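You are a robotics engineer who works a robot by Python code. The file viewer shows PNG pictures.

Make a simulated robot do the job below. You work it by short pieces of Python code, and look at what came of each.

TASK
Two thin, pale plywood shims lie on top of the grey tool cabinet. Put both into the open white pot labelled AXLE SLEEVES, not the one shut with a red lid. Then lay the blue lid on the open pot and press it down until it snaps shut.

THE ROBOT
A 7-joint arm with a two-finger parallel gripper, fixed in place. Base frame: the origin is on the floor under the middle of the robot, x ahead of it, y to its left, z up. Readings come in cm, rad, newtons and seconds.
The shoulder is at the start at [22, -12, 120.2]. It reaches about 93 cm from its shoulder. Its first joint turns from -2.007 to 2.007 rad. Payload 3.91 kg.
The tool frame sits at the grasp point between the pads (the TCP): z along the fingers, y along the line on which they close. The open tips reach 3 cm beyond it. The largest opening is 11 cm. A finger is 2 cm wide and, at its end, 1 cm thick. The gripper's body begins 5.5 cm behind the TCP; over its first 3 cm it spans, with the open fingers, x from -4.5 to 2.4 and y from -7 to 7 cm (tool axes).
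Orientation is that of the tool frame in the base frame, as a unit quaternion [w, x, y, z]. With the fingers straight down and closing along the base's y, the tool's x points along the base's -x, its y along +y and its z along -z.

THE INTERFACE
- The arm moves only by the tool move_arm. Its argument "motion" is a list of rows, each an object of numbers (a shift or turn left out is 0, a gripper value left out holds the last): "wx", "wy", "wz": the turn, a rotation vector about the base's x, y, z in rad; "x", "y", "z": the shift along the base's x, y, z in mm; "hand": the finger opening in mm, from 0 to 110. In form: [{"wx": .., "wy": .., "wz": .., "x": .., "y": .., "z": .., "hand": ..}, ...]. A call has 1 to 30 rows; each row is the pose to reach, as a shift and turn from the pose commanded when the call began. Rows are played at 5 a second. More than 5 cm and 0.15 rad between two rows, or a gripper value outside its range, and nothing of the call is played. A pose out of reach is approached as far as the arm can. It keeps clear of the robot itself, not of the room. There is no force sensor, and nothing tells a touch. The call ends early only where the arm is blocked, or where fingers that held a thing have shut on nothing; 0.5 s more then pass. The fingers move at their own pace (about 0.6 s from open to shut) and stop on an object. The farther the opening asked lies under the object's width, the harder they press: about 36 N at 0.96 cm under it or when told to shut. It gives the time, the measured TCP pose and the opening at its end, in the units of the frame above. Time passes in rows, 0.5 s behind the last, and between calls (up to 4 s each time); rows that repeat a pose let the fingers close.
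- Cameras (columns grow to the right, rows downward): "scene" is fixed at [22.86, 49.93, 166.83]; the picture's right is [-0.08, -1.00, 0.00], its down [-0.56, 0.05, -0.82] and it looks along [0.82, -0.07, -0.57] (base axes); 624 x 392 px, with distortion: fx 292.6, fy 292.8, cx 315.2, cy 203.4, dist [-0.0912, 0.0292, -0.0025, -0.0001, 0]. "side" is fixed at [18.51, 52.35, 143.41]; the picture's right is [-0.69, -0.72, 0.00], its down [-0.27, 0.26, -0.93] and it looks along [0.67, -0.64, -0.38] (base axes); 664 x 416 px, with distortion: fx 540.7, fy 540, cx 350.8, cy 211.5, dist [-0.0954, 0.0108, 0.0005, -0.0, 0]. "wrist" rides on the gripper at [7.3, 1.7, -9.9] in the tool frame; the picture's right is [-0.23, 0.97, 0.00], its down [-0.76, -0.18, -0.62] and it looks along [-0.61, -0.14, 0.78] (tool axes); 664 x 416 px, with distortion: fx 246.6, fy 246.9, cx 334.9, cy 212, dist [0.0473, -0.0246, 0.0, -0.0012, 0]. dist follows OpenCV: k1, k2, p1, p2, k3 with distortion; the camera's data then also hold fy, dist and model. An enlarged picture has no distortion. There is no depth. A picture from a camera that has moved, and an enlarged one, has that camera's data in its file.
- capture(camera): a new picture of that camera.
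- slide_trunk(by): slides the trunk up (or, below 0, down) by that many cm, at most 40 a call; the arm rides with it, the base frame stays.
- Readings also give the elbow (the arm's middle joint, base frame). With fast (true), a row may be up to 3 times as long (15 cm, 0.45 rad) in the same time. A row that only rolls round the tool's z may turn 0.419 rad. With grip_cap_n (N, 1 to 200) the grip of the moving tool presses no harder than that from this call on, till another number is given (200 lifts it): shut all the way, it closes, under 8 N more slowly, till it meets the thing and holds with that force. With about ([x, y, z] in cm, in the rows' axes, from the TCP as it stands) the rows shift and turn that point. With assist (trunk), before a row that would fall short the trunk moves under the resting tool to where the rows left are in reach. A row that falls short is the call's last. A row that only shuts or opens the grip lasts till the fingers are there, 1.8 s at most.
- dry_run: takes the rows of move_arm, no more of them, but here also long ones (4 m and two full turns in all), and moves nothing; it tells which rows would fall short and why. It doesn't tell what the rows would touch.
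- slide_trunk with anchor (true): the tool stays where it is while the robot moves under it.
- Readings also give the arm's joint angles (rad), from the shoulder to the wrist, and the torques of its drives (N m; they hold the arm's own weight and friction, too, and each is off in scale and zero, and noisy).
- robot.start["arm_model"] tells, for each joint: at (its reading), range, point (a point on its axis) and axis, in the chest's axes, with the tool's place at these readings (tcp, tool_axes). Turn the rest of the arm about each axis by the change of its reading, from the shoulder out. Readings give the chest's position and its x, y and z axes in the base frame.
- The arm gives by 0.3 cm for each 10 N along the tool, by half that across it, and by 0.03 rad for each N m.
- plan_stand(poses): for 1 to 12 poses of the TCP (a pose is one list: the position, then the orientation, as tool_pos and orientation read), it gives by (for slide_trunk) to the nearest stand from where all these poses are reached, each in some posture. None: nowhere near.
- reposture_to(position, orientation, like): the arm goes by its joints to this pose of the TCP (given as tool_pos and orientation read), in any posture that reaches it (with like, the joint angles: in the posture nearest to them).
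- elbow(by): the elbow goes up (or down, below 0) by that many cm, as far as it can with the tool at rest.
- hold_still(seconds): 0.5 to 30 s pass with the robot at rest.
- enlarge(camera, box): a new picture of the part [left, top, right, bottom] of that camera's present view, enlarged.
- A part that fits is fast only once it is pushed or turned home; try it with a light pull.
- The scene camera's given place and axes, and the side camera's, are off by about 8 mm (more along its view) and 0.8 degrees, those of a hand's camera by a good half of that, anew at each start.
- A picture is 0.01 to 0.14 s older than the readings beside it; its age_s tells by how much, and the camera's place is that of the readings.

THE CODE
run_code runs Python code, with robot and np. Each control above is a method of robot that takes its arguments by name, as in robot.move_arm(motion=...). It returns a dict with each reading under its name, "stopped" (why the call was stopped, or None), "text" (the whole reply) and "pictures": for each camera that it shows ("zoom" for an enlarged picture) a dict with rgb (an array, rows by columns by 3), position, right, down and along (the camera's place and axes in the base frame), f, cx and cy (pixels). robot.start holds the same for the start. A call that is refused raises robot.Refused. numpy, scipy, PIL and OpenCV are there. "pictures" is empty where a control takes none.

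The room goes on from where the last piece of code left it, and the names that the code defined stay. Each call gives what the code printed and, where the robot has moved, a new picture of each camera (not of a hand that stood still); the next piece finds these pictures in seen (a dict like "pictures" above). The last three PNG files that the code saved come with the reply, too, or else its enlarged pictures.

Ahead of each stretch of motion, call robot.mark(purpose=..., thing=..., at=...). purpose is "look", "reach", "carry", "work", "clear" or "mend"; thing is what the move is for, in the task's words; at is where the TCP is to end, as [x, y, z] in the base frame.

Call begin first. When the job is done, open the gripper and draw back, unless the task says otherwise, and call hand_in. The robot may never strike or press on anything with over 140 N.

Request:
begin()

```text
The code runs in /workdir/runs/start0.
time_s: 0.0
tool_pos: [55.4, -3.78, 121.87]
orientation: [0.0, 0.0, 1.0, 0.0]
opening: 11.01
joint angles: [-0.168, 0.012, 0.073, 2.155, -0.002, 0.974, 0.241]
joint torques: [0.1, -9.08, -0.27, -7.22, 0.0, 0.02, -0.05]
elbow: [26.06, -10.82, 158.19]
trunk travel left (down, up): [-77.7, 21.3]
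chest position: [22.13, -0.16, 120.17]
chest axes: [[1.0, 0.0002, -0.0007], [-0.0002, 1.0, 0.0004], [0.0007, -0.0004, 1.0]]
at 0 s; pictures: scene, wrist, side
```

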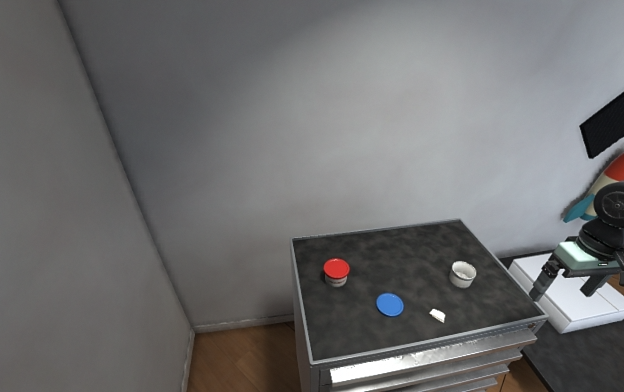

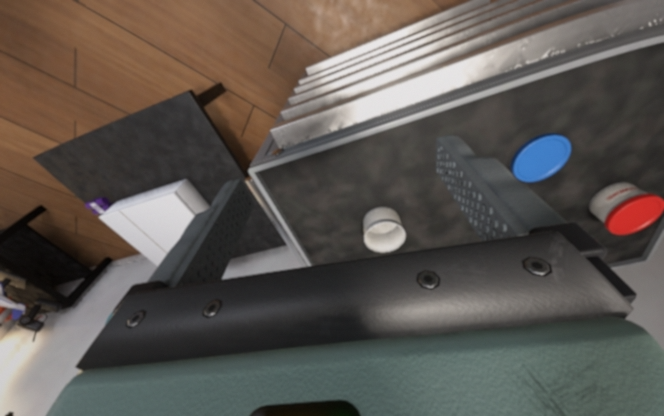

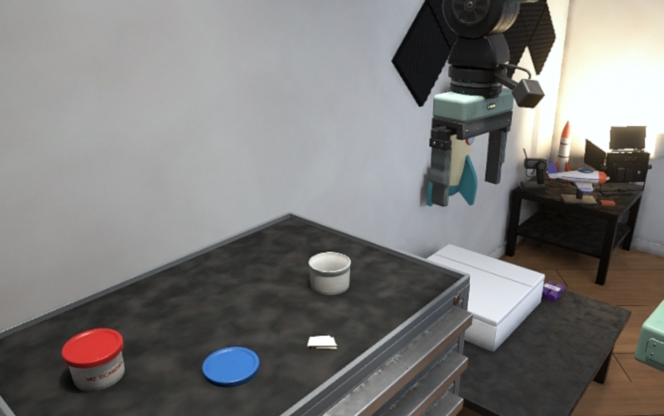

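```python
print(robot.start.keys())
print(robot.start['arm_model'])
for k,p in robot.start['pictures'].items():
    print(k,{a:b for a,b in p.items() if a!='rgb'})
z1=robot.enlarge(camera='side',box=[272,312,376,377])
z2=robot.enlarge(camera='side',box=[275,240,385,309])
z3=robot.enlarge(camera='scene',box=[405,295,470,336])
print({a:b for a,b in z1['pictures']['zoom'].items() if a!='rgb'}, z1['pictures']['zoom']['rgb'].shape)
print(z1['text'])
```

```text
dict_keys(['stopped', 'text', 'time_s', 'tool_pos', 'orientation', 'opening', 'joint angles', 'joint torques', 'elbow', 'trunk travel left (down, up)', 'chest position', 'chest axes', 'pictures', 'arm_model'])
{'at': [-0.16738, 0.01222, 0.07383, 2.15566, -0.00122, 0.97372, 0.24138], 'range': [[-1.95477, 1.95477], [-0.31416, 2.70526], [-2.56563, 2.56563], [0.03491, 2.56563], [-2.86234, 2.86234], [-2.00713, 2.00713], [-3.00197, 3.00197]], 'point': [[-0.08, -11.95, -9.96], [-0.09, -11.95, 0.04], [0.04, -11.92, 11.49], [4.04, -10.95, 38.16], [14.81, -8.3, 35.22], [33.3, -3.75, 22.3], [33.3, -3.75, 15.3]], 'axis': [[0.0007, -0.0004, -1.0], [-0.1666, 0.986, -0.0005], [0.0113, 0.0024, 0.9999], [-0.2388, 0.9711, 0.0003], [0.8034, 0.1978, -0.5617], [-0.2394, 0.9709, -0.0006], [0.0008, -0.0005, -1.0]], 'slides': [False, False, False, False, False, False, False], 'tcp': [33.31, -3.76, 1.8], 'tool_axes': [[-1.0, -0.0003, -0.0008], [-0.0003, 1.0, -0.0005], [0.0008, -0.0005, -1.0]]}
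scene {'position': array([ 22.86,  49.93, 166.83]), 'right': array([-0.0822, -0.9966,  0.    ]), 'down': array([-0.564 ,  0.0465, -0.8244]), 'along': array([ 0.8216, -0.0678, -0.566 ]), 'f': 292.6, 'cx': 315.2, 'cy': 203.4, 'fy': 292.8, 'dist': array([-0.0912,  0.0292, -0.0025, -0.0001,  0.    ]), 'model': 'radial', 'age_s': 0.103}
wrist {'position': array([ 48.17,  -2.24, 131.82]), 'right': array([ 0.2258,  0.9742, -0.001 ]), 'down': array([ 0.7628, -0.1761,  0.6222]), 'along': array([ 0.6059, -0.1412, -0.7828]), 'f': 246.6, 'cx': 334.9, 'cy': 212.0, 'fy': 246.9, 'dist': array([ 0.0473, -0.0246,  0.    , -0.0012,  0.    ]), 'model': 'radial', 'age_s': 0.083}
side {'position': array([ 18.51,  52.35, 143.41]), 'right': array([-0.6922, -0.7217,  0.    ]), 'down': array([-0.2707,  0.2597, -0.927 ]), 'along': array([ 0.669 , -0.6417, -0.3752]), 'f': 540.7, 'cx': 350.8, 'cy': 211.5, 'fy': 540.0, 'dist': array([-0.0954,  0.0108,  0.0005, -0.    ,  0.    ]), 'model': 'radial', 'age_s': 0.084}
{'position': array([ 18.51,  52.35, 143.41]), 'right': array([-0.6922, -0.7217,  0.    ]), 'down': array([-0.2707,  0.2597, -0.927 ]), 'along': array([ 0.669 , -0.6417, -0.3752]), 'f': 3375.6, 'cx': 501.2, 'cy': -630.5, 'age_s': 0.084} (415, 664, 3)
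6.24 times; it has an f, cx and cy of its own
at 0 s; pictures: 002_zoom.png, 003_zoom.png, 004_zoom.png
```

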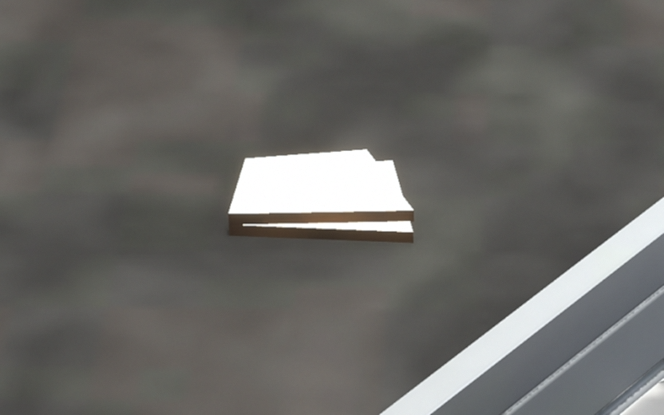

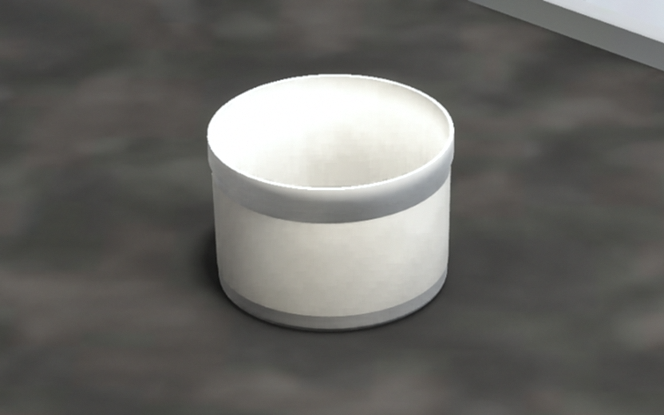

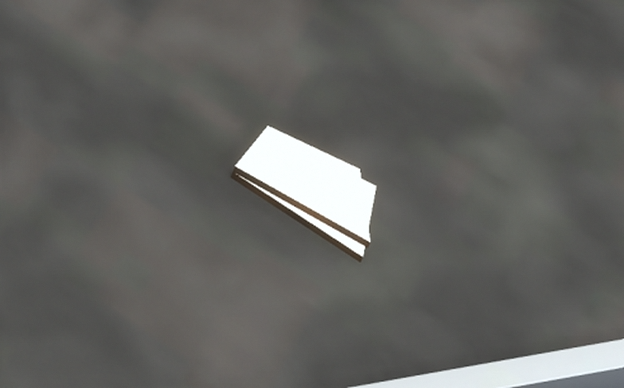

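```python
z4=robot.enlarge(camera='side',box=[178,333,282,398])
z5=robot.enlarge(camera='side',box=[35,320,155,395])
z6=robot.enlarge(camera='scene',box=[355,282,425,326])
for z in (z1,z2,z3,z4,z5,z6):
    print({a:b for a,b in z['pictures']['zoom'].items() if a in('f','cx','cy')}, z['pictures']['zoom']['rgb'].shape)
```

```text
{'f': 3375.6, 'cx': 501.2, 'cy': -630.5} (415, 664, 3)
{'f': 3226.9, 'cx': 456.9, 'cy': -170.5} (415, 664, 3)
{'f': 2505.6, 'cx': -772.2, 'cy': -800.6} (388, 624, 3)
{'f': 3286.6, 'cx': 1079.0, 'cy': -744.1} (415, 664, 3)
{'f': 2730.1, 'cx': 1669.0, 'cy': -556.7} (415, 664, 3)
{'f': 2411.1, 'cx': -319.8, 'cy': -653.8} (388, 624, 3)
at 0 s; pictures: 005_zoom.png, 006_zoom.png, 007_zoom.png
```

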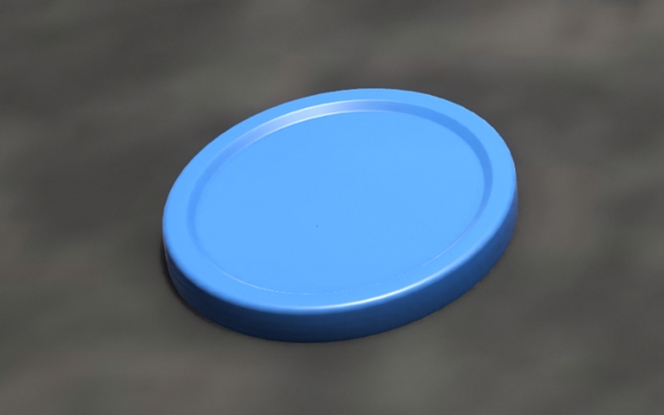

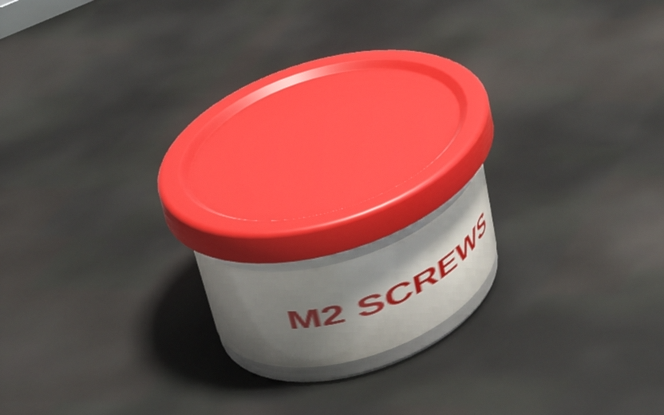

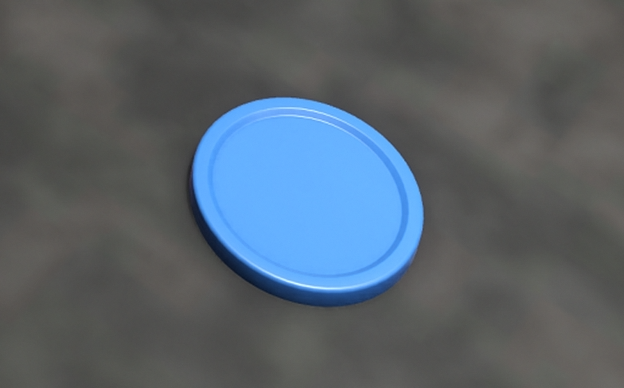

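```python
z7=robot.enlarge(camera='scene',box=[428,252,498,296])
z8=robot.enlarge(camera='wrist',box=[335,198,435,261])
z9=robot.enlarge(camera='wrist',box=[490,125,594,190])
for z in (z7,z8,z9):
    print({a:b for a,b in z['pictures']['zoom'].items() if a in('f','cx','cy')}, z['pictures']['zoom']['rgb'].shape)
```

```text
{'f': 2393.0, 'cx': -937.7, 'cy': -405.2} (388, 624, 3)
{'f': 1629.4, 'cx': 2.7, 'cy': 92.4} (415, 664, 3)
{'f': 1598.5, 'cx': -988.4, 'cy': 554.3} (415, 664, 3)
at 0 s; pictures: 008_zoom.png, 009_zoom.png, 010_zoom.png
```

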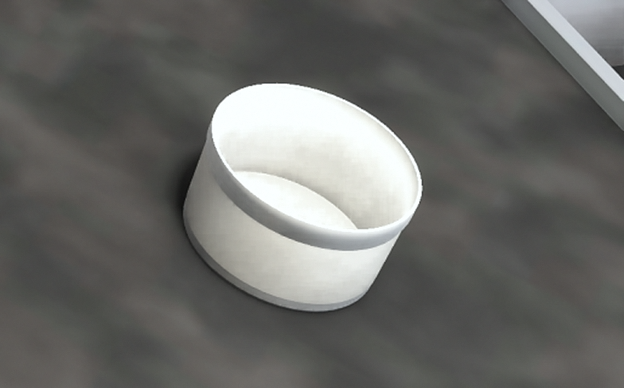

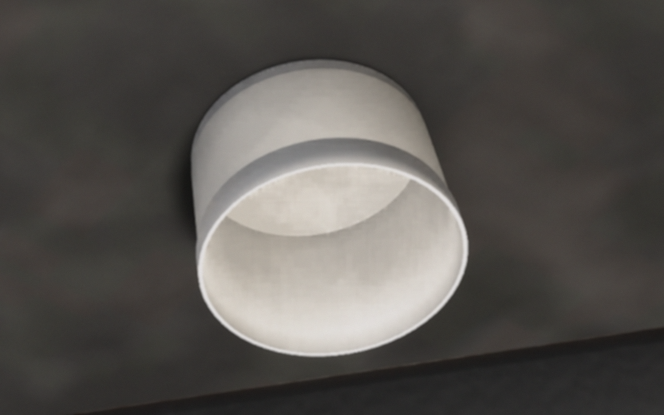

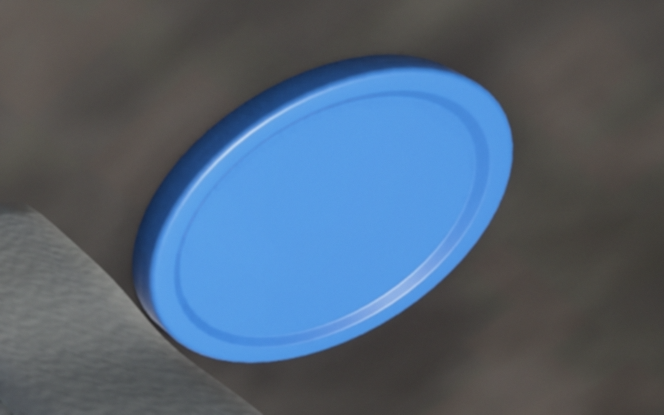

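```python
import cv2
from scipy.spatial.transform import Rotation as Ro
from scipy.optimize import least_squares
from PIL import Image
def Z(z): return z['pictures']['zoom']
def Rm(p):
    R=np.array([p['right'],p['down'],p['along']]).T
    u,s,v=np.linalg.svd(R); return u@v
def ray(p,uv):
    if 'dist' in p and p['dist'] is not None:
        K=np.array([[p['f'],0,p['cx']],[0,p.get('fy',p['f']),p['cy']],[0,0,1.]])
        n=cv2.undistortPointsIter(np.array([[uv]],float),K,np.array(p['dist'],float),None,None,(3,100,1e-9))[0,0]
    else: n=np.array([(uv[0]-p['cx'])/p['f'],(uv[1]-p['cy'])/p['f']])
    d=Rm(p)@np.array([n[0],n[1],1]); return np.array(p['position'],float),d/np.linalg.norm(d)
def proj(p,X):
    X=np.atleast_2d(X); c=(X-p['position'])@Rm(p); x=c[:,0]/c[:,2]; y=c[:,1]/c[:,2]
    if 'dist' in p and p['dist'] is not None:
        k1,k2,p1,p2,k3=p['dist']; r=x*x+y*y; s=1+k1*r+k2*r*r+k3*r**3
        x,y=x*s+2*p1*x*y+p2*(r+2*x*x),y*s+p1*(r+2*y*y)+2*p2*x*y
    return np.c_[p['f']*x+p['cx'],p.get('fy',p['f'])*y+p['cy']]
def tri(obs):
    A=np.zeros((3,3));b=np.zeros(3);rs=[ray(p,uv) for p,uv in obs]
    for o,d in rs:
        M=np.eye(3)-np.outer(d,d);A+=M;b+=M@o
    X=np.linalg.solve(A,b)
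    return X.round(2),[round(float(np.linalg.norm(np.cross(X-o,d))),2) for o,d in rs]
def onz(p,uv,z):
    o,d=ray(p,uv); return o+d*(z-o[2])/d[2]
print('pot rim',tri([(Z(z2),(331,130)),(Z(z7),(317,157)),(Z(z8),(333,260))]))
print('lid',tri([(Z(z4),(340,199)),(Z(z6),(308,194)),(Z(z9),(333,215))]))
for a,b in [((245,158),(268,126)),((229,213),(235,167)),((413,210),(369,242)),((367,150),(360,169))]:
    print('shim',tri([(Z(z1),a),(Z(z3),b)]))
S=robot.start['pictures']
print('corner',tri([(S['side'],(469,277)),(S['scene'],(547,317)),(S['wrist'],(249,170))]))
print('corner',tri([(S['side'],(291,213)),(S['scene'],(460,219))]))
g1=robot.enlarge(camera='side',box=[390,110,550,215])
g2=robot.enlarge(camera='scene',box=[510,235,624,310])
g3=robot.enlarge(camera='wrist',box=[190,110,500,300])
```

```text
pot rim (array([ 78.77,  -0.47, 101.59]), [0.38, 0.52, 0.19])
lid (array([71.69, 24.09, 97.59]), [0.58, 0.65, 0.12])
shim (array([67.1 , 13.98, 99.94]), [0.37, 0.37])
shim (array([ 65.72,  15.6 , 100.05]), [0.4, 0.4])
shim (array([ 62.87,  12.87, 100.25]), [0.35, 0.35])
shim (array([ 65.39,  11.91, 100.02]), [0.34, 0.34])
corner (array([ 63.3 , -19.1 ,  97.48]), [0.55, 0.98, 0.48])
corner (array([105.46, -13.02,  99.34]), [0.1, 0.1])
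at 0 s; pictures: 011_zoom.png, 012_zoom.png, 013_zoom.png
```

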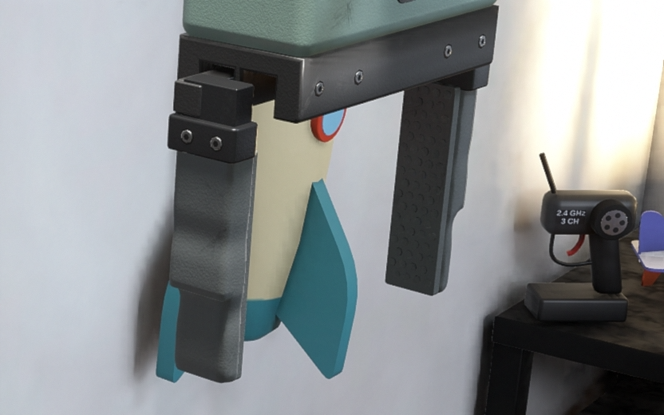

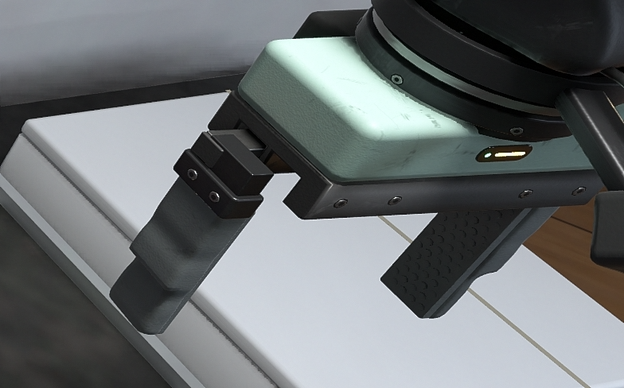

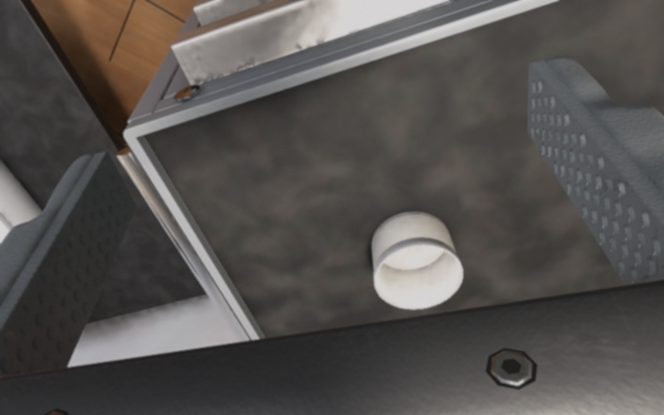

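```python
g4=robot.enlarge(camera='wrist',box=[410,120,514,185])
g5=robot.enlarge(camera='wrist',box=[195,145,299,210])
g6=robot.enlarge(camera='wrist',box=[560,175,664,240])
T0=np.array(robot.start['tool_pos']); 
def Rq(q): return Ro.from_quat([q[1],q[2],q[3],q[0]]).as_matrix()
R0=Rq(robot.start['orientation'])
tips=np.array([[1,5.5,3],[-1,5.5,3],[1,-5.5,3],[-1,-5.5,3],[1,6.5,3],[-1,6.5,3]])
for g in (g1,g2,g4,g5):
    print(proj(Z(g),T0+tips@R0.T).round(1))
```

```text
[[236.3 397.6]
 [185.5 380.7]
 [429.  315.5]
 [379.6 301.7]
 [216.7 405.9]
 [165.8 388.7]]
[[162.9 319.2]
 [127.6 279.1]
 [412.1 300.7]
 [370.3 261.6]
 [140.  321. ]
 [105.3 280.7]]
[[  152.3   110.4]
 [  149.4   315.7]
 [-1051.1   365.6]
 [ -963.3   532. ]
 [  275.8    84.2]
 [  262.4   293.8]]
[[1515.   -47.3]
 [1512.1  158. ]
 [ 311.6  207.9]
 [ 399.4  374.3]
 [1638.5  -73.5]
 [1625.1  136.1]]
at 0 s; pictures: 014_zoom.png, 015_zoom.png, 016_zoom.png
```

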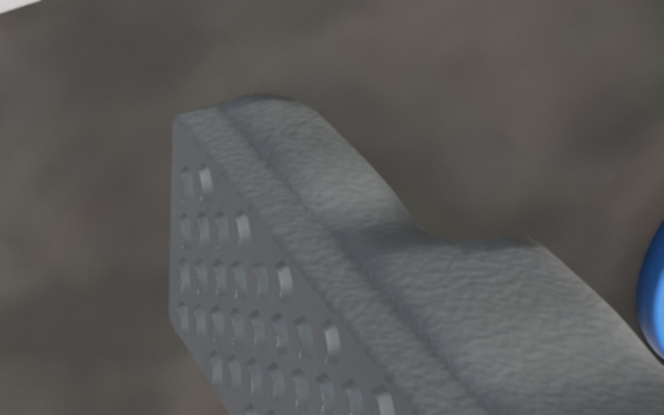

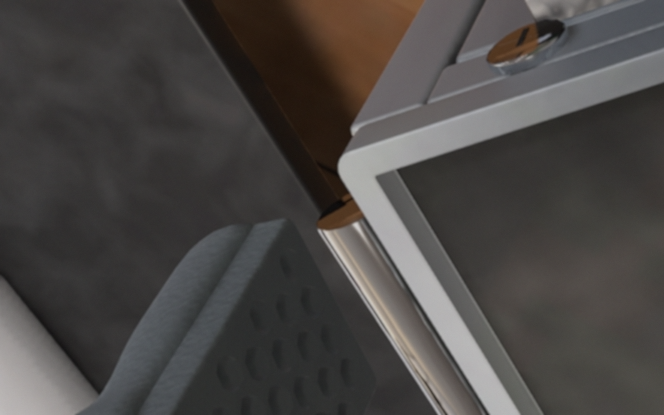

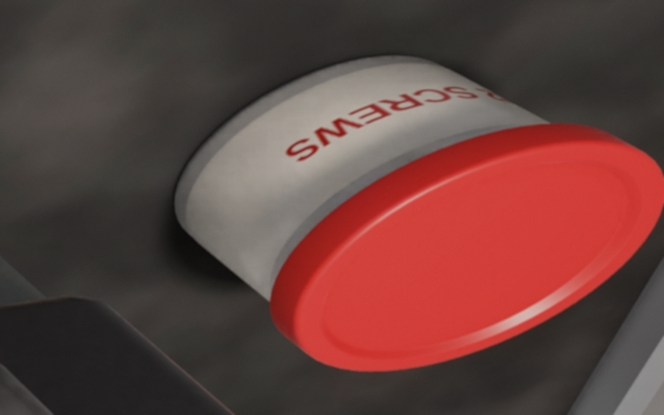

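```python
c1=robot.enlarge(camera='side',box=[410,250,514,315])
c2=robot.enlarge(camera='scene',box=[500,295,570,339])
c3=robot.enlarge(camera='scene',box=[302,250,372,294])
```

```text
at 0 s; pictures: 017_zoom.png, 018_zoom.png, 019_zoom.png
```

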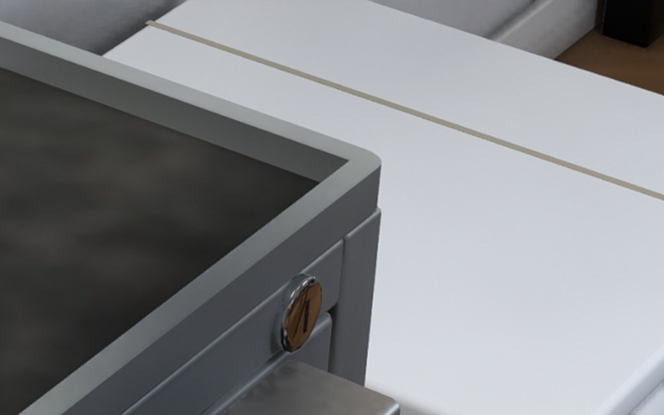

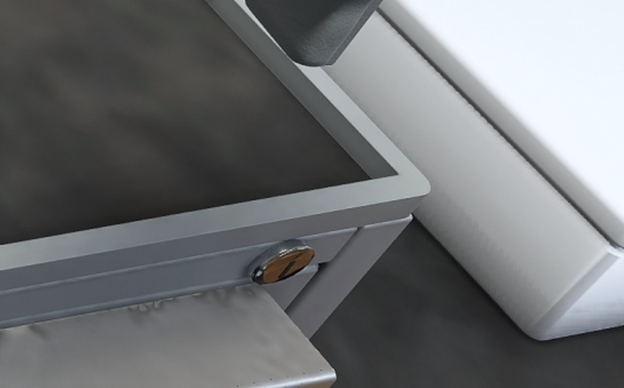

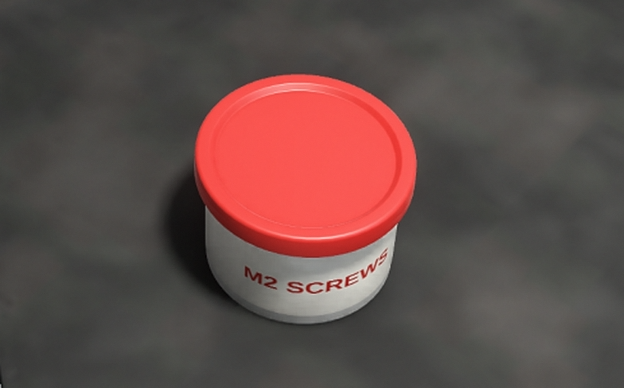

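```python
c4=robot.enlarge(camera='side',box=[240,190,344,255])
c5=robot.enlarge(camera='scene',box=[425,200,495,244])
c6=robot.enlarge(camera='scene',box=[280,340,350,384])
```

```text
at 0 s; pictures: 020_zoom.png, 021_zoom.png, 022_zoom.png
```

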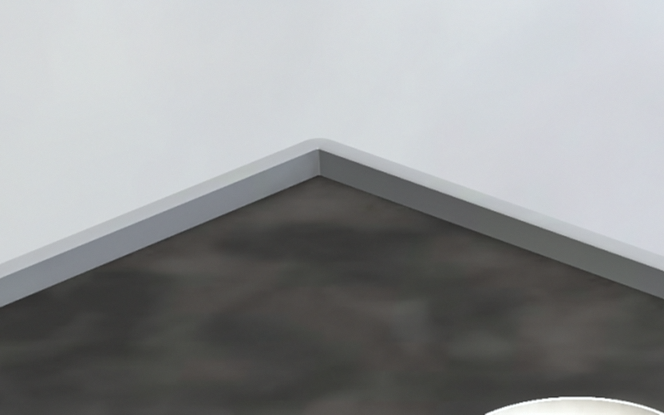

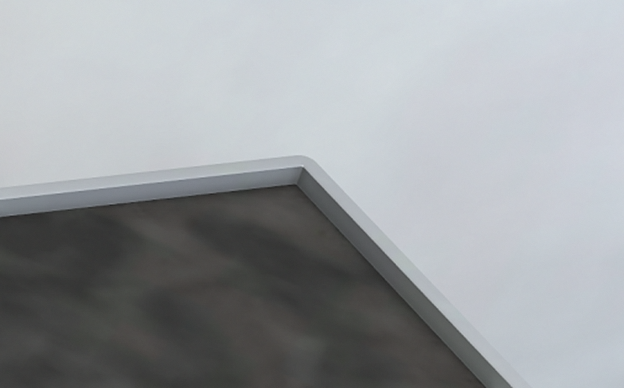

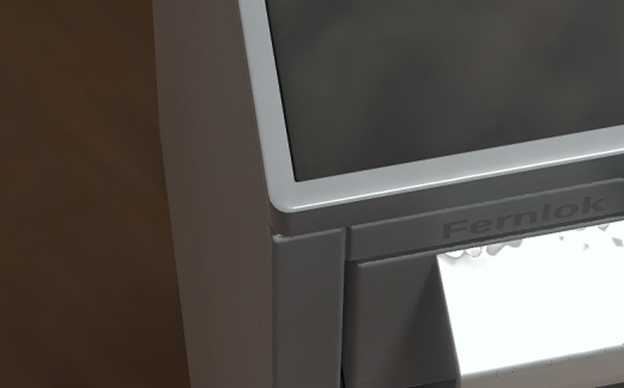

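```python
from scipy.spatial import ConvexHull
def contour(p,kind,seed=None,thr=None,n=60):
    im=p['rgb'].astype(float)
    if kind=='blue': s=(im[...,2]-im[...,0])/(im.sum(2)/3+30); m=s>(thr or 0.3)
    elif kind=='red': s=(im[...,0]-im[...,1])/(im.sum(2)/3+30); m=s>(thr or 0.5)
    else: m=im.mean(2)>(thr or 105)
    m=cv2.morphologyEx(m.astype(np.uint8),cv2.MORPH_OPEN,np.ones((5,5),np.uint8))
    cs,_=cv2.findContours(m,cv2.RETR_EXTERNAL,cv2.CHAIN_APPROX_NONE)
    if seed is None: c=max(cs,key=cv2.contourArea)
    else: c=[c for c in cs if cv2.pointPolygonTest(c,seed,False)>0][0]
    c=c[:,0].astype(float); return c[np.linspace(0,len(c)-1,n,endpoint=False).astype(int)]
def corr(p,c):
    q=dict(p); R=Rm(p); R2=R@Ro.from_rotvec(c[:3]).as_matrix()
    q['right'],q['down'],q['along']=R2.T; q['position']=p['position']+R@c[3:6]; return q
th=np.linspace(0,2*np.pi,120,endpoint=False)
def circ(x,y,z,r): return np.c_[x+r*np.cos(th),y+r*np.sin(th),np.full(len(th),z)]
def hullres(p,X,pts):
    e=ConvexHull(proj(p,X)).equations; return (pts@e[:,:2].T+e[:,2]).max(1)
def lidpts(x,y,z0,r,h,e=0.15): return np.vstack([circ(x,y,z0,r-0.03),circ(x,y,z0+0.05,r),circ(x,y,z0+h-e,r),circ(x,y,z0+h-0.3*e,r-0.3*e),circ(x,y,z0+h,r-e)])
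def potpts(x,y,z0,r,h,rb): return np.vstack([circ(x,y,z0+0.15,rb),circ(x,y,z0+h-0.9,r),circ(x,y,z0+h-0.03,r)])
SIL=[('side',Z(z4),'lid',contour(Z(z4),'blue')),('scene',Z(z6),'lid',contour(Z(z6),'blue')),('wrist',Z(z9),'lid',contour(Z(z9),'blue')),
('side',Z(z5),'red',contour(Z(z5),'red')),('scene',Z(c3),'red',contour(Z(c3),'red')),('wrist',Z(g6),'red',(lambda c:c[c[:,0]<658])(contour(Z(g6),'red'))),
('side',Z(z2),'pot',contour(Z(z2),'w',(331,130),112)),('scene',Z(z7),'pot',contour(Z(z7),'w',(317,157),112)),('wrist',Z(z8),'pot',contour(Z(z8),'w',(333,260),82))]
def show(items,name):
    ims=[]
    for p,ptsl in items:
        im=np.ascontiguousarray(p['rgb']).copy()
        for pts,col in ptsl:
            for u in pts:
                if np.all(np.abs(u)<5000): cv2.circle(im,(int(round(u[0])),int(round(u[1]))),1,col,-1)
        ims.append(cv2.copyMakeBorder(im,0,max(0,416-im.shape[0]),0,max(0,664-im.shape[1]),0)[:416,:664])
    n=min(3,len(ims)) if len(ims)!=4 else 2
    while len(ims)%n: ims.append(ims[0]*0)
    Image.fromarray(np.vstack([np.hstack(ims[i:i+n]) for i in range(0,len(ims),n)])).save(name)
show([(p,[(c,(0,255,0))]) for _,p,_,c in SIL],'a.png')
```

```text
at 0 s; pictures: a.png
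```

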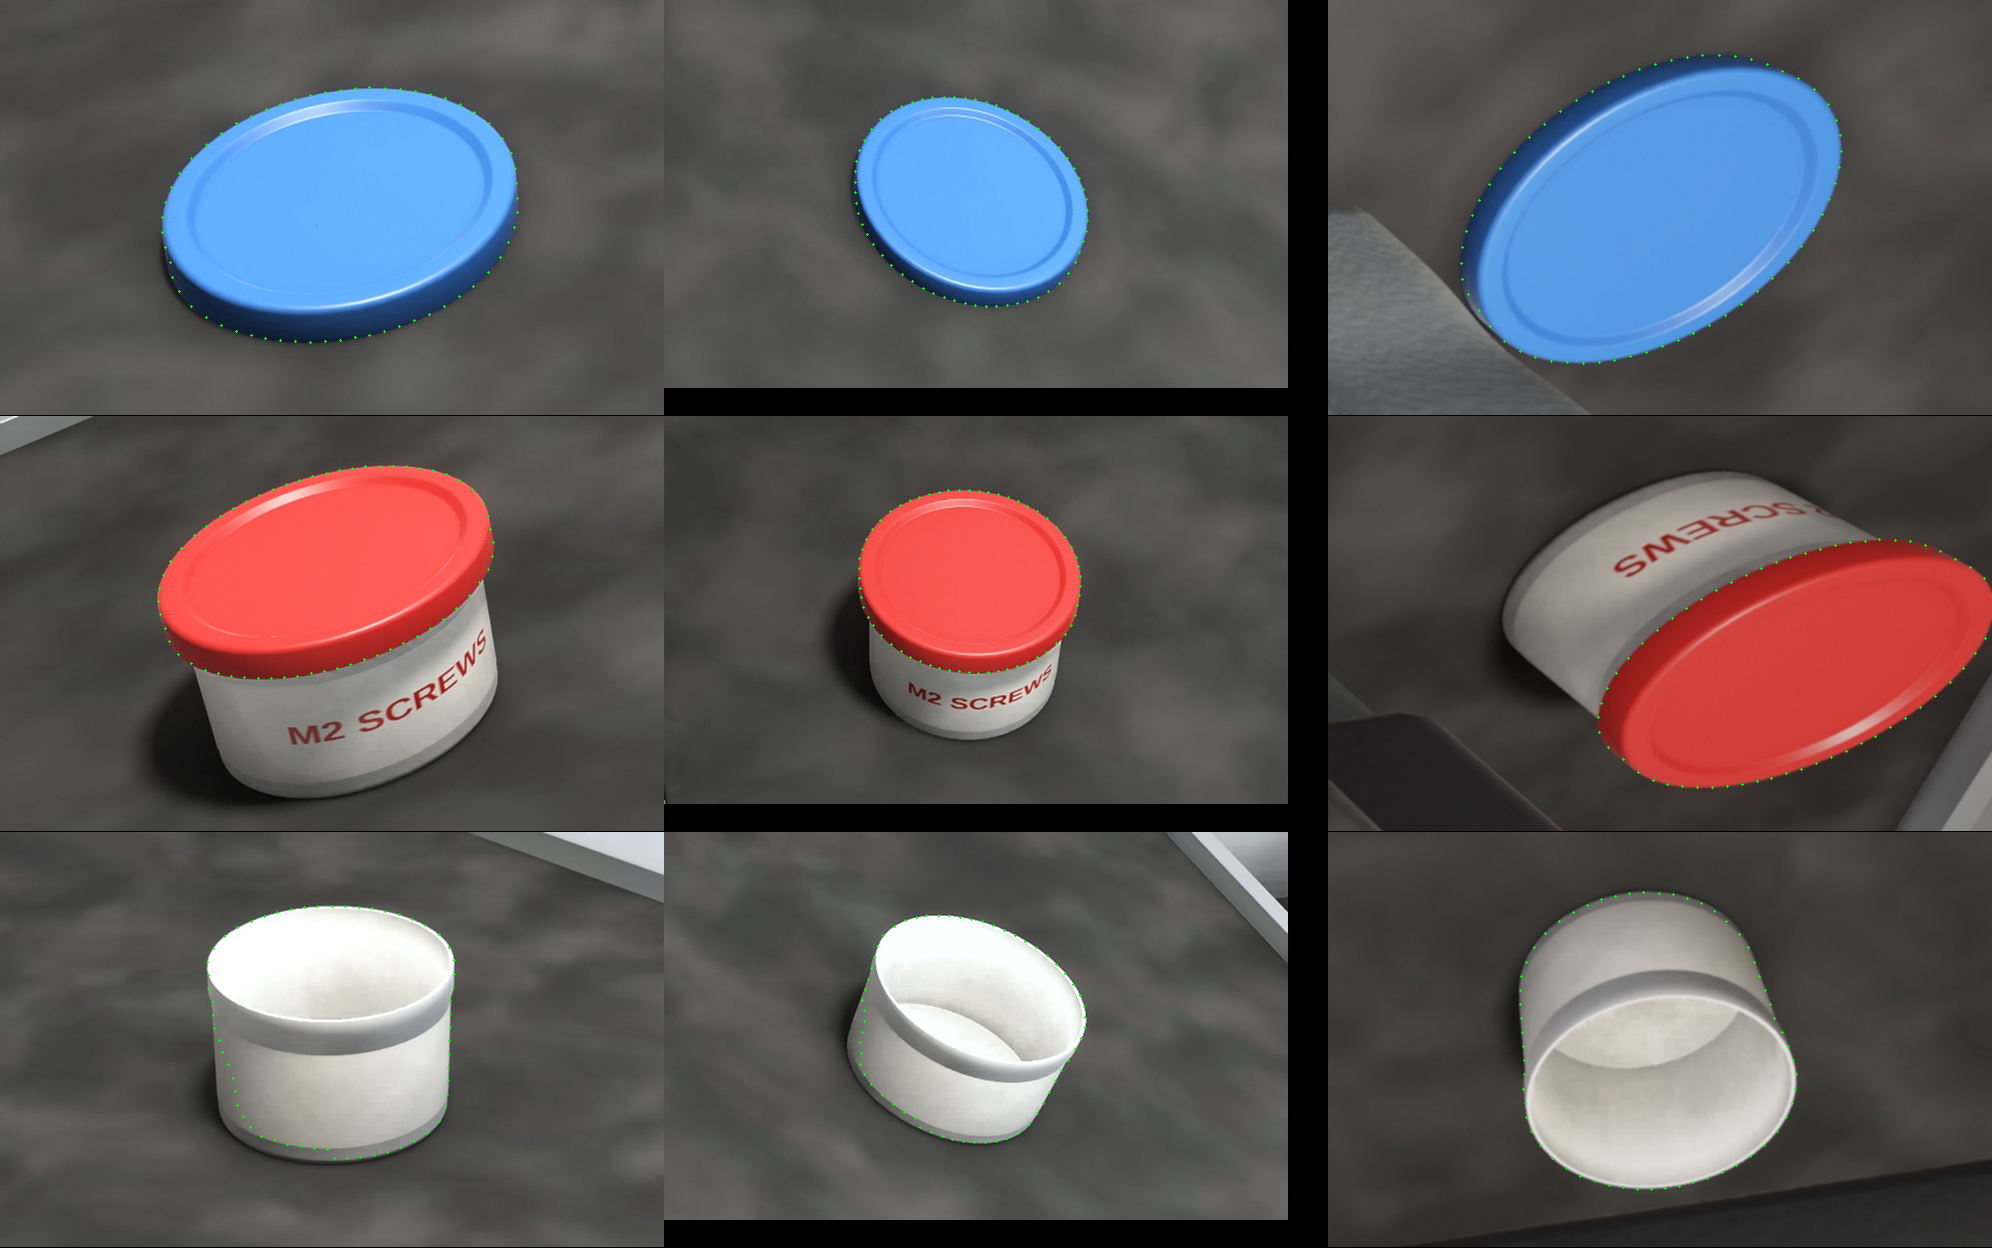

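```python
c=SIL[6][3]; SIL[6]=SIL[6][:3]+(np.vstack([c[(c[:,1]<160)],[[331,329],[260,319],[400,319]]]),)
c=SIL[7][3]; SIL[7]=SIL[7][:3]+(c[(c[:,1]<125)|((c[:,0]>290)&((c[:,1]<215)|(c[:,1]>295)))],)
c=SIL[8][3]; SIL[8]=SIL[8][:3]+(c[(c[:,1]<100)|(c[:,1]>225)],)
P={'side':np.zeros(6),'scene':np.zeros(6),'wrist':np.zeros(6),'zt':[97.],'hr':[1.],'A':[63,-18.],'B':[105,-13.],
'lid':[71.7,24.1],'lidd':[3.8,0.9],'red':[80,40.,4.5,3.8],'pot':[78.8,-0.5],'potd':[3.4,4.8,3.3],
's1':[67,14.],'s2':[65.7,15.6],'s3':[62.9,12.9],'s4':[65.4,11.9],'s5':[65,11.],'s6':[62.9,13.],'st':[0.3],
'scr':[2.4,-6,2.2,4.],'pad':[0.0,1.0,3.0]}
P={k:np.array(v,float) for k,v in P.items()}
def W(name,zf): return lambda P:np.r_[P[name],zf(P)]
def TP(T,R,f): return lambda P:T+R@f(P)
def tip(sx,sy,op=11.0): return lambda P:np.array([sx*P['pad'][1],sy*(op/2+P['pad'][0]),P['pad'][2]])
def scr(i): return lambda P:np.array([P['scr'][0],[P['scr'][3],P['scr'][2],-P['scr'][2],-P['scr'][3]][i],P['scr'][1]])
ztop=lambda P:P['zt'][0]+P['hr'][0]; z0f=lambda P:P['zt'][0]; z1f=lambda P:P['zt'][0]+P['st'][0]; z2f=lambda P:P['zt'][0]+2*P['st'][0]
PT=[('side',Z(c1),(350,160),W('A',ztop),1),('scene',Z(c2),(398,175),W('A',ztop),1),('wrist',Z(g5),(375,177),W('A',ztop),1),
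('side',Z(c4),(318,149),W('B',ztop),1),('scene',Z(c5),(303,167),W('B',ztop),1),('side',Z(c4),(319,175),W('B',z0f),1),('scene',Z(c5),(297,184),W('B',z0f),1),
('side',Z(z1),(245,158),W('s1',z2f),1),('scene',Z(z3),(268,126),W('s1',z2f),1),
('side',Z(z1),(229,213),W('s2',z2f),1),('scene',Z(z3),(235,167),W('s2',z2f),1),
('side',Z(z1),(413,210),W('s3',z2f),1),('scene',Z(z3),(370,242),W('s3',z2f),1),
('side',Z(z1),(367,150),W('s4',z2f),1),('scene',Z(z3),(360,169),W('s4',z2f),1),
('side',Z(z1),(393,161),W('s5',z1f),1),('scene',Z(z3),(376,186),W('s5',z1f),1),
('side',Z(z1),(413,233),W('s6',z1f),1),('scene',Z(z3),(363,256),W('s6',z1f),1),('side',Z(z1),(413,243),W('s6',z0f),1),('scene',Z(z3),(361,262),W('s6',z0f),1),
('wrist',Z(g4),(175,115),TP(T0,R0,tip(1,1)),3),('wrist',Z(g4),(170,320),TP(T0,R0,tip(-1,1)),3),
('wrist',Z(g5),(288,218),TP(T0,R0,tip(1,-1)),3),('wrist',Z(g5),(376,382),TP(T0,R0,tip(-1,-1)),3),
('side',Z(g1),(433,295),TP(T0,R0,tip(1,-1)),2),('side',Z(g1),(385,283),TP(T0,R0,tip(-1,-1)),2),('side',Z(g1),(241,377),TP(T0,R0,tip(1,1)),3),
('scene',Z(g2),(421,318),TP(T0,R0,tip(1,-1)),2),('scene',Z(g2),(381,280),TP(T0,R0,tip(-1,-1)),2)]
for i,(a,b,c) in enumerate(zip([(319,89),(359,77),(448,51),(483,41)],[(340,202),(395,200),(527,194),(579,191)],[(537,266),(428,279),(212,308),(135,319)])):
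    PT+=[('side',Z(g1),a,TP(T0,R0,scr(i)),1.5),('scene',Z(g2),b,TP(T0,R0,scr(i)),1.5),('wrist',S['wrist'],c,TP(T0,R0,scr(i)),1.5)]
def shape(k,P):
    zt=P['zt'][0]
    if callable(k): return k(P)
    if k=='lid': return lidpts(*P['lid'],zt,*P['lidd'])
    if k=='red': return lidpts(*P['red'][:2],zt+P['red'][2],P['red'][3],P['lidd'][1])
    if k=='pot': return potpts(*P['pot'],zt,*P['potd'])
def BA(verbose=True):
    global P
    keys=list(P); idx=np.cumsum([0]+[len(P[k]) for k in keys])
    un=lambda x:{k:x[idx[i]:idx[i+1]] for i,k in enumerate(keys)}
    def f(x,parts=False):
        Q=un(x); r=[]
        for cam,p,uv,fn,s in PT: r.append((proj(corr(p,Q[cam]),fn(Q))[0]-uv)/s)
        for cam,p,k,pts in SIL: r.append((hullres(corr(p,Q[cam]),shape(k,Q),pts)+0.3)/3)
        for cam,s in (('side',1),('scene',1),('wrist',.55)): r.append(Q[cam]/(s*np.array([.009,.009,.009,.5,.5,.8])))
        r.append((Q['pad']-[0,1,3])/[.1,.05,.05])
        return r if parts else np.concatenate(r)
    s=least_squares(f,np.concatenate([P[k] for k in keys]),x_scale='jac',loss='soft_l1',f_scale=2,max_nfev=60)
    P=un(s.x); sd=un(np.sqrt(np.diag(np.linalg.pinv(s.jac.T@s.jac))))
    if verbose:
        for k in keys: print(k,P[k].round(3),'+-',sd[k].round(3))
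        print([round(float(np.sqrt((a**2).mean())),1) for a in f(s.x,True)])
np.set_printoptions(suppress=True,linewidth=150)
BA()
```

```text
side [-0.003  0.003  0.002 -0.592  0.416 -0.988] +- [0.002 0.002 0.002 0.189 0.119 0.49 ]
scene [-0.006 -0.004 -0.017  0.404  0.087  0.707] +- [0.003 0.002 0.001 0.354 0.206 0.423]
wrist [ 0.002 -0.004 -0.005  0.107 -0.071  0.303] +- [0.002 0.002 0.002 0.029 0.049 0.113]
zt [95.929] +- [0.193]
hr [0.989] +- [0.041]
A [ 64.417 -19.226] +- [0.107 0.134]
B [108.775 -14.751] +- [0.444 0.192]
lid [72.202 24.065] +- [0.15 0.2 ]
lidd [3.822 0.947] +- [0.028 0.026]
red [83.149 38.168  4.174  3.816] +- [0.223 0.302 0.048 0.029]
pot [79.571 -0.711] +- [0.193 0.072]
potd [3.516 4.832 3.244] +- [0.031 0.06  0.052]
s1 [69.803 12.023] +- [0.141 0.129]
s2 [68.431 13.656] +- [0.133 0.137]
s3 [65.618 10.554] +- [0.114 0.119]
s4 [68.081  9.756] +- [0.129 0.116]
s5 [67.656  9.334] +- [0.122 0.111]
s6 [65.331 10.825] +- [0.105 0.115]
st [0.304] +- [0.024]
scr [ 2.352 -6.402  2.533  4.62 ] +- [0.045 0.088 0.029 0.043]
pad [0.095 0.972 2.991] +- [0.044 0.015 0.05 ]
[0.4, 0.4, 0.3, 0.3, 0.2, 0.4, 0.5, 0.3, 0.4, 0.6, 0.6, 0.1, 0.1, 0.2, 0.2, 0.3, 0.3, 0.9, 0.5, 0.1, 0.6, 0.1, 0.0, 0.2, 0.0, 0.1, 0.3, 0.1, 0.2, 0.5, 0.2, 0.4, 0.1, 0.1, 0.1, 0.2, 0.2, 0.6, 0.2, 0.2, 0.2, 0.2, 0.2, 0.2, 0.3, 0.1, 0.1, 0.2, 0.2, 0.1, 0.2, 0.8, 1.0, 0.6, 0.6]
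at 0 s; pictures: none, as the robot has not moved
```

```python
def Ryaw(deg): return Ro.from_euler('z',deg,degrees=True).as_matrix()@R0
def quat(R): x,y,z,w=Ro.from_matrix(R).as_quat(); return [w,x,y,z]
print(robot.plan_stand(poses=[[67.7,11.3,98.9]+quat(Ryaw(47)),[79.6,-0.7,100]+quat(Ryaw(47)),[72.2,24.1,99]+quat(Ryaw(47)),[72.2,24.1,99]+quat(Ryaw(0)),[79.6,-0.7,102]+quat(Ryaw(0))])['text'])
print(robot.dry_run(motion=[dict(x=123,y=151,z=-160,wz=0.82),dict(x=123,y=151,z=-230,wz=0.82),dict(x=242,y=31,z=-150,wz=0.4),dict(x=242,y=31,z=-220,wz=0.4),dict(x=168,y=279,z=-228,wz=0.4)])['text'])
# finger profile, far finger in the side view (plane tool x=+0.9)
def onplane(p,uv,X0,n):
    o,d=ray(p,uv); return o+d*np.dot(X0-o,n)/np.dot(d,n)
pc=corr(Z(g1),P['side'])
for uv in [(433,295),(447,288),(451,232),(455,215),(464,205),(470,150),(477,92),(461,88)]:
    print(uv,((onplane(pc,uv,T0+R0@[0.9,0,0],R0[:,0])-T0)@R0).round(2))
pc=corr(Z(g4),P['wrist'])
for uv in [(175,115),(258,95),(310,107),(415,225),(450,242),(533,240),(640,340)]:
    print(uv,((onplane(pc,uv,T0+R0@[0.95,0,0],R0[:,0])-T0)@R0).round(2))
```

```text
by: 0.0
every row is in reach
(433, 295) [ 0.9  -5.72  3.03]
(447, 288) [ 0.9  -6.63  2.99]
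(451, 232) [ 0.9  -6.48  0.87]
(455, 215) [ 0.9  -6.63  0.28]
(464, 205) [ 0.9  -7.16  0.03]
(470, 150) [ 0.9  -7.16 -1.96]
(477, 92) [ 0.9  -7.19 -4.01]
(461, 88) [ 0.9  -6.1  -4.34]
(175, 115) [0.95 5.61 3.04]
(258, 95) [0.95 6.29 3.09]
(310, 107) [0.95 6.55 2.69]
(415, 225) [0.95 6.48 0.58]
(450, 242) [0.95 6.58 0.27]
(533, 240) [0.95 7.03 0.1 ]
(640, 340) [ 0.95  7.02 -1.23]
at 0 s; pictures: scene, wrist, side
```

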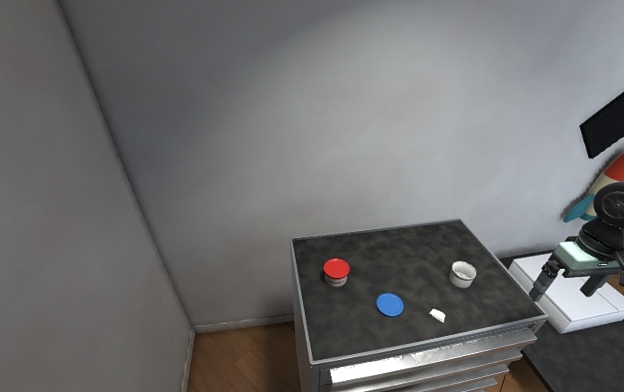

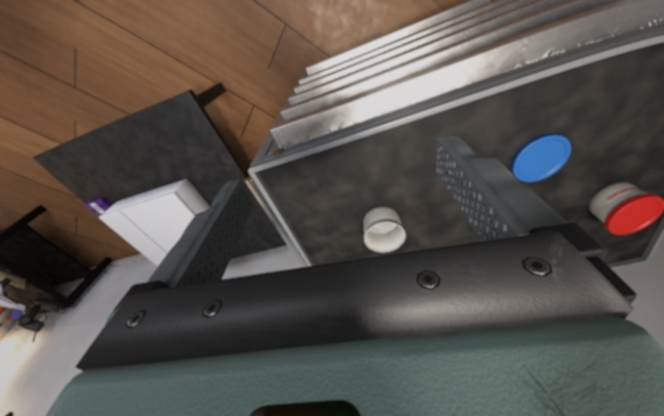

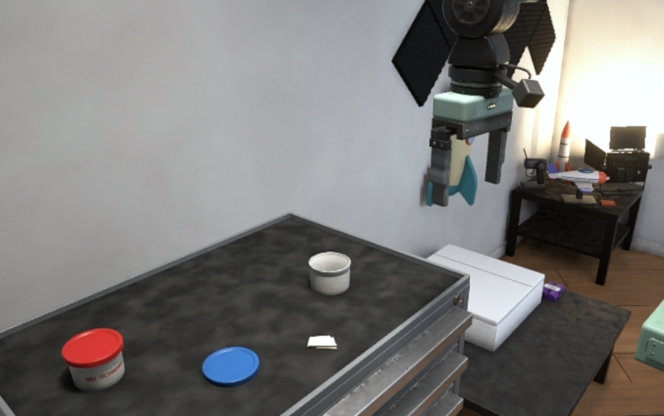

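```python
cmd={'p':T0.copy(),'yaw':0.0,'hand':110.0}
def sm(t): t=np.clip(t,0,1); return t*t*(3-2*t)
def bez(C,t):
    C=[np.array(c,float) for c in C]
    while len(C)>1: C=[a*(1-t)+b*t for a,b in zip(C[:-1],C[1:])]
    return C[0]
def seg(p0,y0,h0,p1,y1,h1,n,ctrl=(),yr=(0,1),hr=(0,1)):
    out=[]
    for i in range(1,n+1):
        t=i/n
        out.append((bez([p0,*ctrl,p1],sm(t)),y0+(y1-y0)*sm((t-yr[0])/(yr[1]-yr[0])),h0+(h1-h0)*sm((t-hr[0])/(hr[1]-hr[0]))))
    return out
def to(p,yaw=None,hand=None,n=8,**k):
    return seg(cmd['p'],cmd['yaw'],cmd['hand'],np.array(p,float),cmd['yaw'] if yaw is None else yaw,cmd['hand'] if hand is None else hand,n,**k)
def play(path,**k):
    global last
    rows=[]
    for p,y,h in path:
        d=(np.array(p)-cmd['p'])*10
        rows.append(dict(x=float(d[0]),y=float(d[1]),z=float(d[2]),wz=float(np.radians(y-cmd['yaw'])),hand=float(h)))
    last=robot.move_arm(motion=rows,**k)
    cmd.update(p=np.array(path[-1][0],float),yaw=path[-1][1],hand=path[-1][2])
    print(last['text']); print('stopped',last['stopped'],'cmd',cmd)
    return last
robot.mark(purpose='reach',thing='plywood shims',at=[67.7,11.3,99.0])
r1=play(to([67.7,11.3,103.0],47,48,n=13,ctrl=[[67.0,10.4,115]],yr=(0,0.9),hr=(0,0.7)))
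```

```text
time_s: 3.8
tool_pos: [67.68, 11.28, 103.23]
orientation: [0.0, -0.397, 0.918, -0.001]
opening: 4.83
joint angles: [-0.311, 0.691, 0.223, 1.778, -0.229, 0.695, -0.157]
joint torques: [0.25, -20.85, 1.21, -5.44, 0.06, 0.11, -0.09]
elbow: [47.46, -3.01, 147.36]
joints allow a turn about the tool's z of: [4.189, -3.491]
trunk travel left (down, up): [-77.7, 21.3]
chest position: [22.16, -0.13, 120.17]
chest axes: [[1.0, 0.0, -0.001], [0.0, 1.0, 0.0002], [0.001, -0.0002, 1.0]]
stopped None cmd {'p': array([ 67.7,  11.3, 103. ]), 'yaw': np.float64(47.0), 'hand': np.float64(48.0)}
at 4 s; pictures: scene, wrist, side
```

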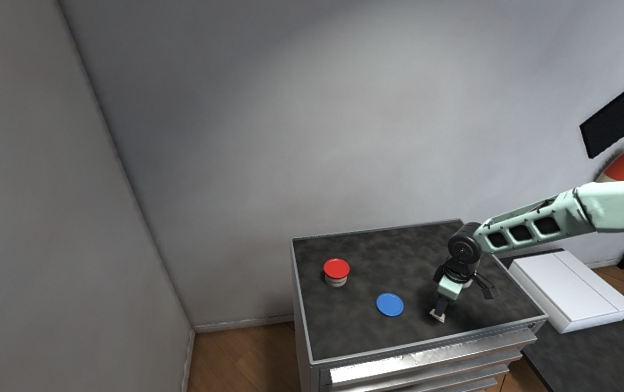

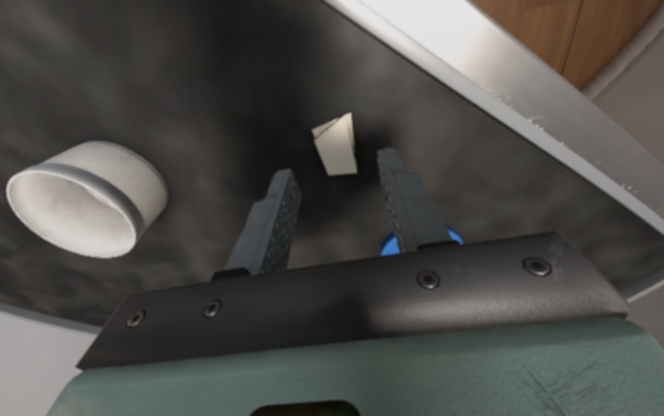

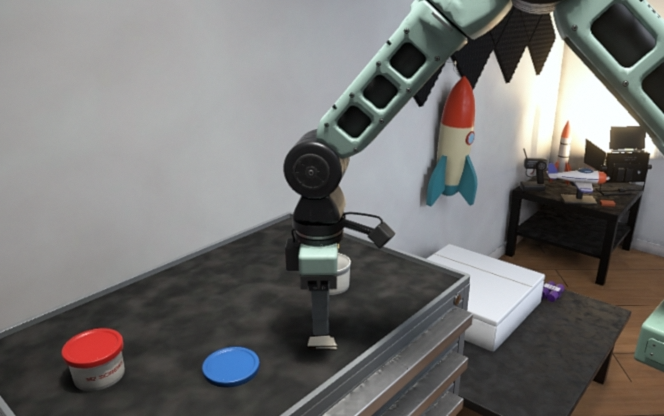

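```python
h1=robot.enlarge(camera='wrist',box=[265,100,415,194])
h2=robot.enlarge(camera='wrist',box=[0,130,210,262])
h3=robot.enlarge(camera='side',box=[262,282,382,357])
print(h1.keys()); print(Z(h1)['position'],seen['wrist']['position'], r1['pictures'].keys())
T1=np.array(r1['tool_pos']);R1=Rq(r1['orientation'])
print((Z(h1)['position']-T1)@R1,(S['wrist']['position']-T0)@R0)
for k,zf in (('s1',z2f),('s2',z2f),('s3',z2f),('s4',z2f),('s5',z1f),('s6',z1f)):
    print(k,proj(corr(Z(h1),P['wrist']),W(k,zf)(P)).round(1))
for sx,sy in((1,1),(-1,1),(1,-1),(-1,-1)):
    X=TP(T1,R1,tip(sx,sy,4.83))(P); print(sx,sy,proj(corr(Z(h1),P['wrist']),X).round(1),proj(corr(Z(h3),P['side']),X).round(1))
```

```text
dict_keys(['stopped', 'text', '4.45 times; it has an f, cx and cy of its own', 'pictures'])
[ 61.5    7.19 113.08] [ 61.5    7.19 113.08] dict_keys([])
[ 7.22059438  1.68378931 -9.84737886] [ 7.23  1.54 -9.95]
s1 [[276.5 333.8]]
s2 [[402.2 322.3]]
s3 [[347.1  75.9]]
s4 [[213.3 181.4]]
s5 [[205.3 136.7]]
s6 [[373.1  63.2]]
1 1 [[488.8 224.7]] [[372.7 262.3]]
-1 1 [[507.2 358.1]] [[295.6 263.1]]
1 -1 [[100.  305.5]] [[377.1 153. ]]
-1 -1 [[147.4 426.4]] [[304.5 153.7]]
at 4 s; pictures: 028_zoom.png, 029_zoom.png, 030_zoom.png
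```

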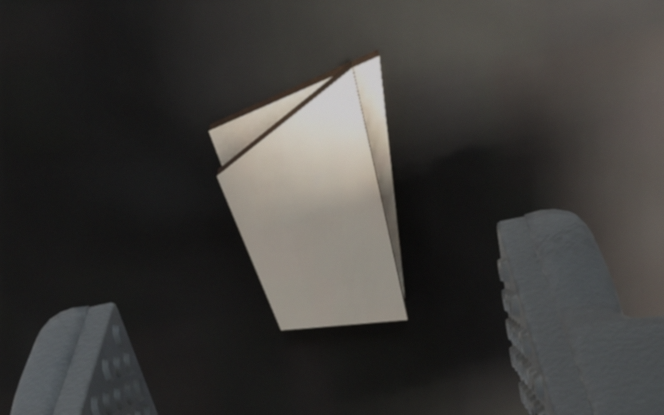

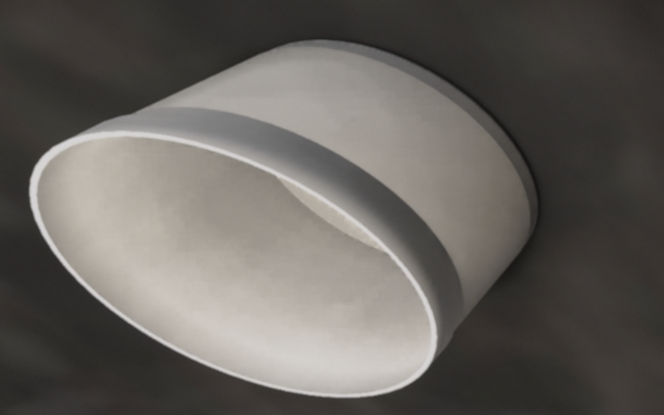

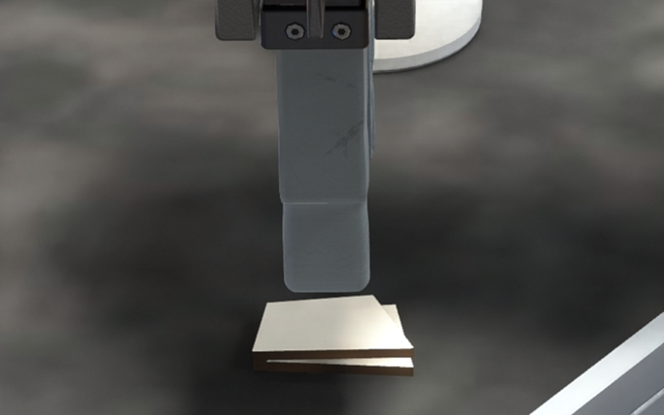

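```python
cc=robot.capture(camera='wrist'); print(cc['text']); print({a:b for a,b in cc['pictures']['wrist'].items() if a!='rgb'})
print(R1.T@Rm(Z(h1))); print(R0.T@Rm(S['wrist']))
print(robot.dry_run(motion=[dict(z=-1)]))
```

```text
taken
{'position': array([ 61.5 ,   7.19, 113.08]), 'right': array([-0.5548,  0.8319, -0.0034]), 'down': array([0.649 , 0.4355, 0.6238]), 'along': array([ 0.5205,  0.3439, -0.7816]), 'f': 246.6, 'cx': 334.9, 'cy': 212.0, 'fy': 246.9, 'dist': array([ 0.0473, -0.0246,  0.    , -0.0012,  0.    ]), 'model': 'radial', 'age_s': 0.072}
[[-0.22617179 -0.76131253 -0.60765908]
 [ 0.97408631 -0.17582245 -0.14227552]
 [ 0.00147603 -0.6240911   0.78135019]]
[[-0.22575917 -0.76279379 -0.6059525 ]
 [ 0.97418263 -0.17613009 -0.14123173]
 [ 0.00100421 -0.62219275  0.78286344]]
{'stopped': None, 'text': 'every row is in reach', 'every row is in reach': '', 'pictures': {}}
at 4 s; pictures: scene, wrist, side
```

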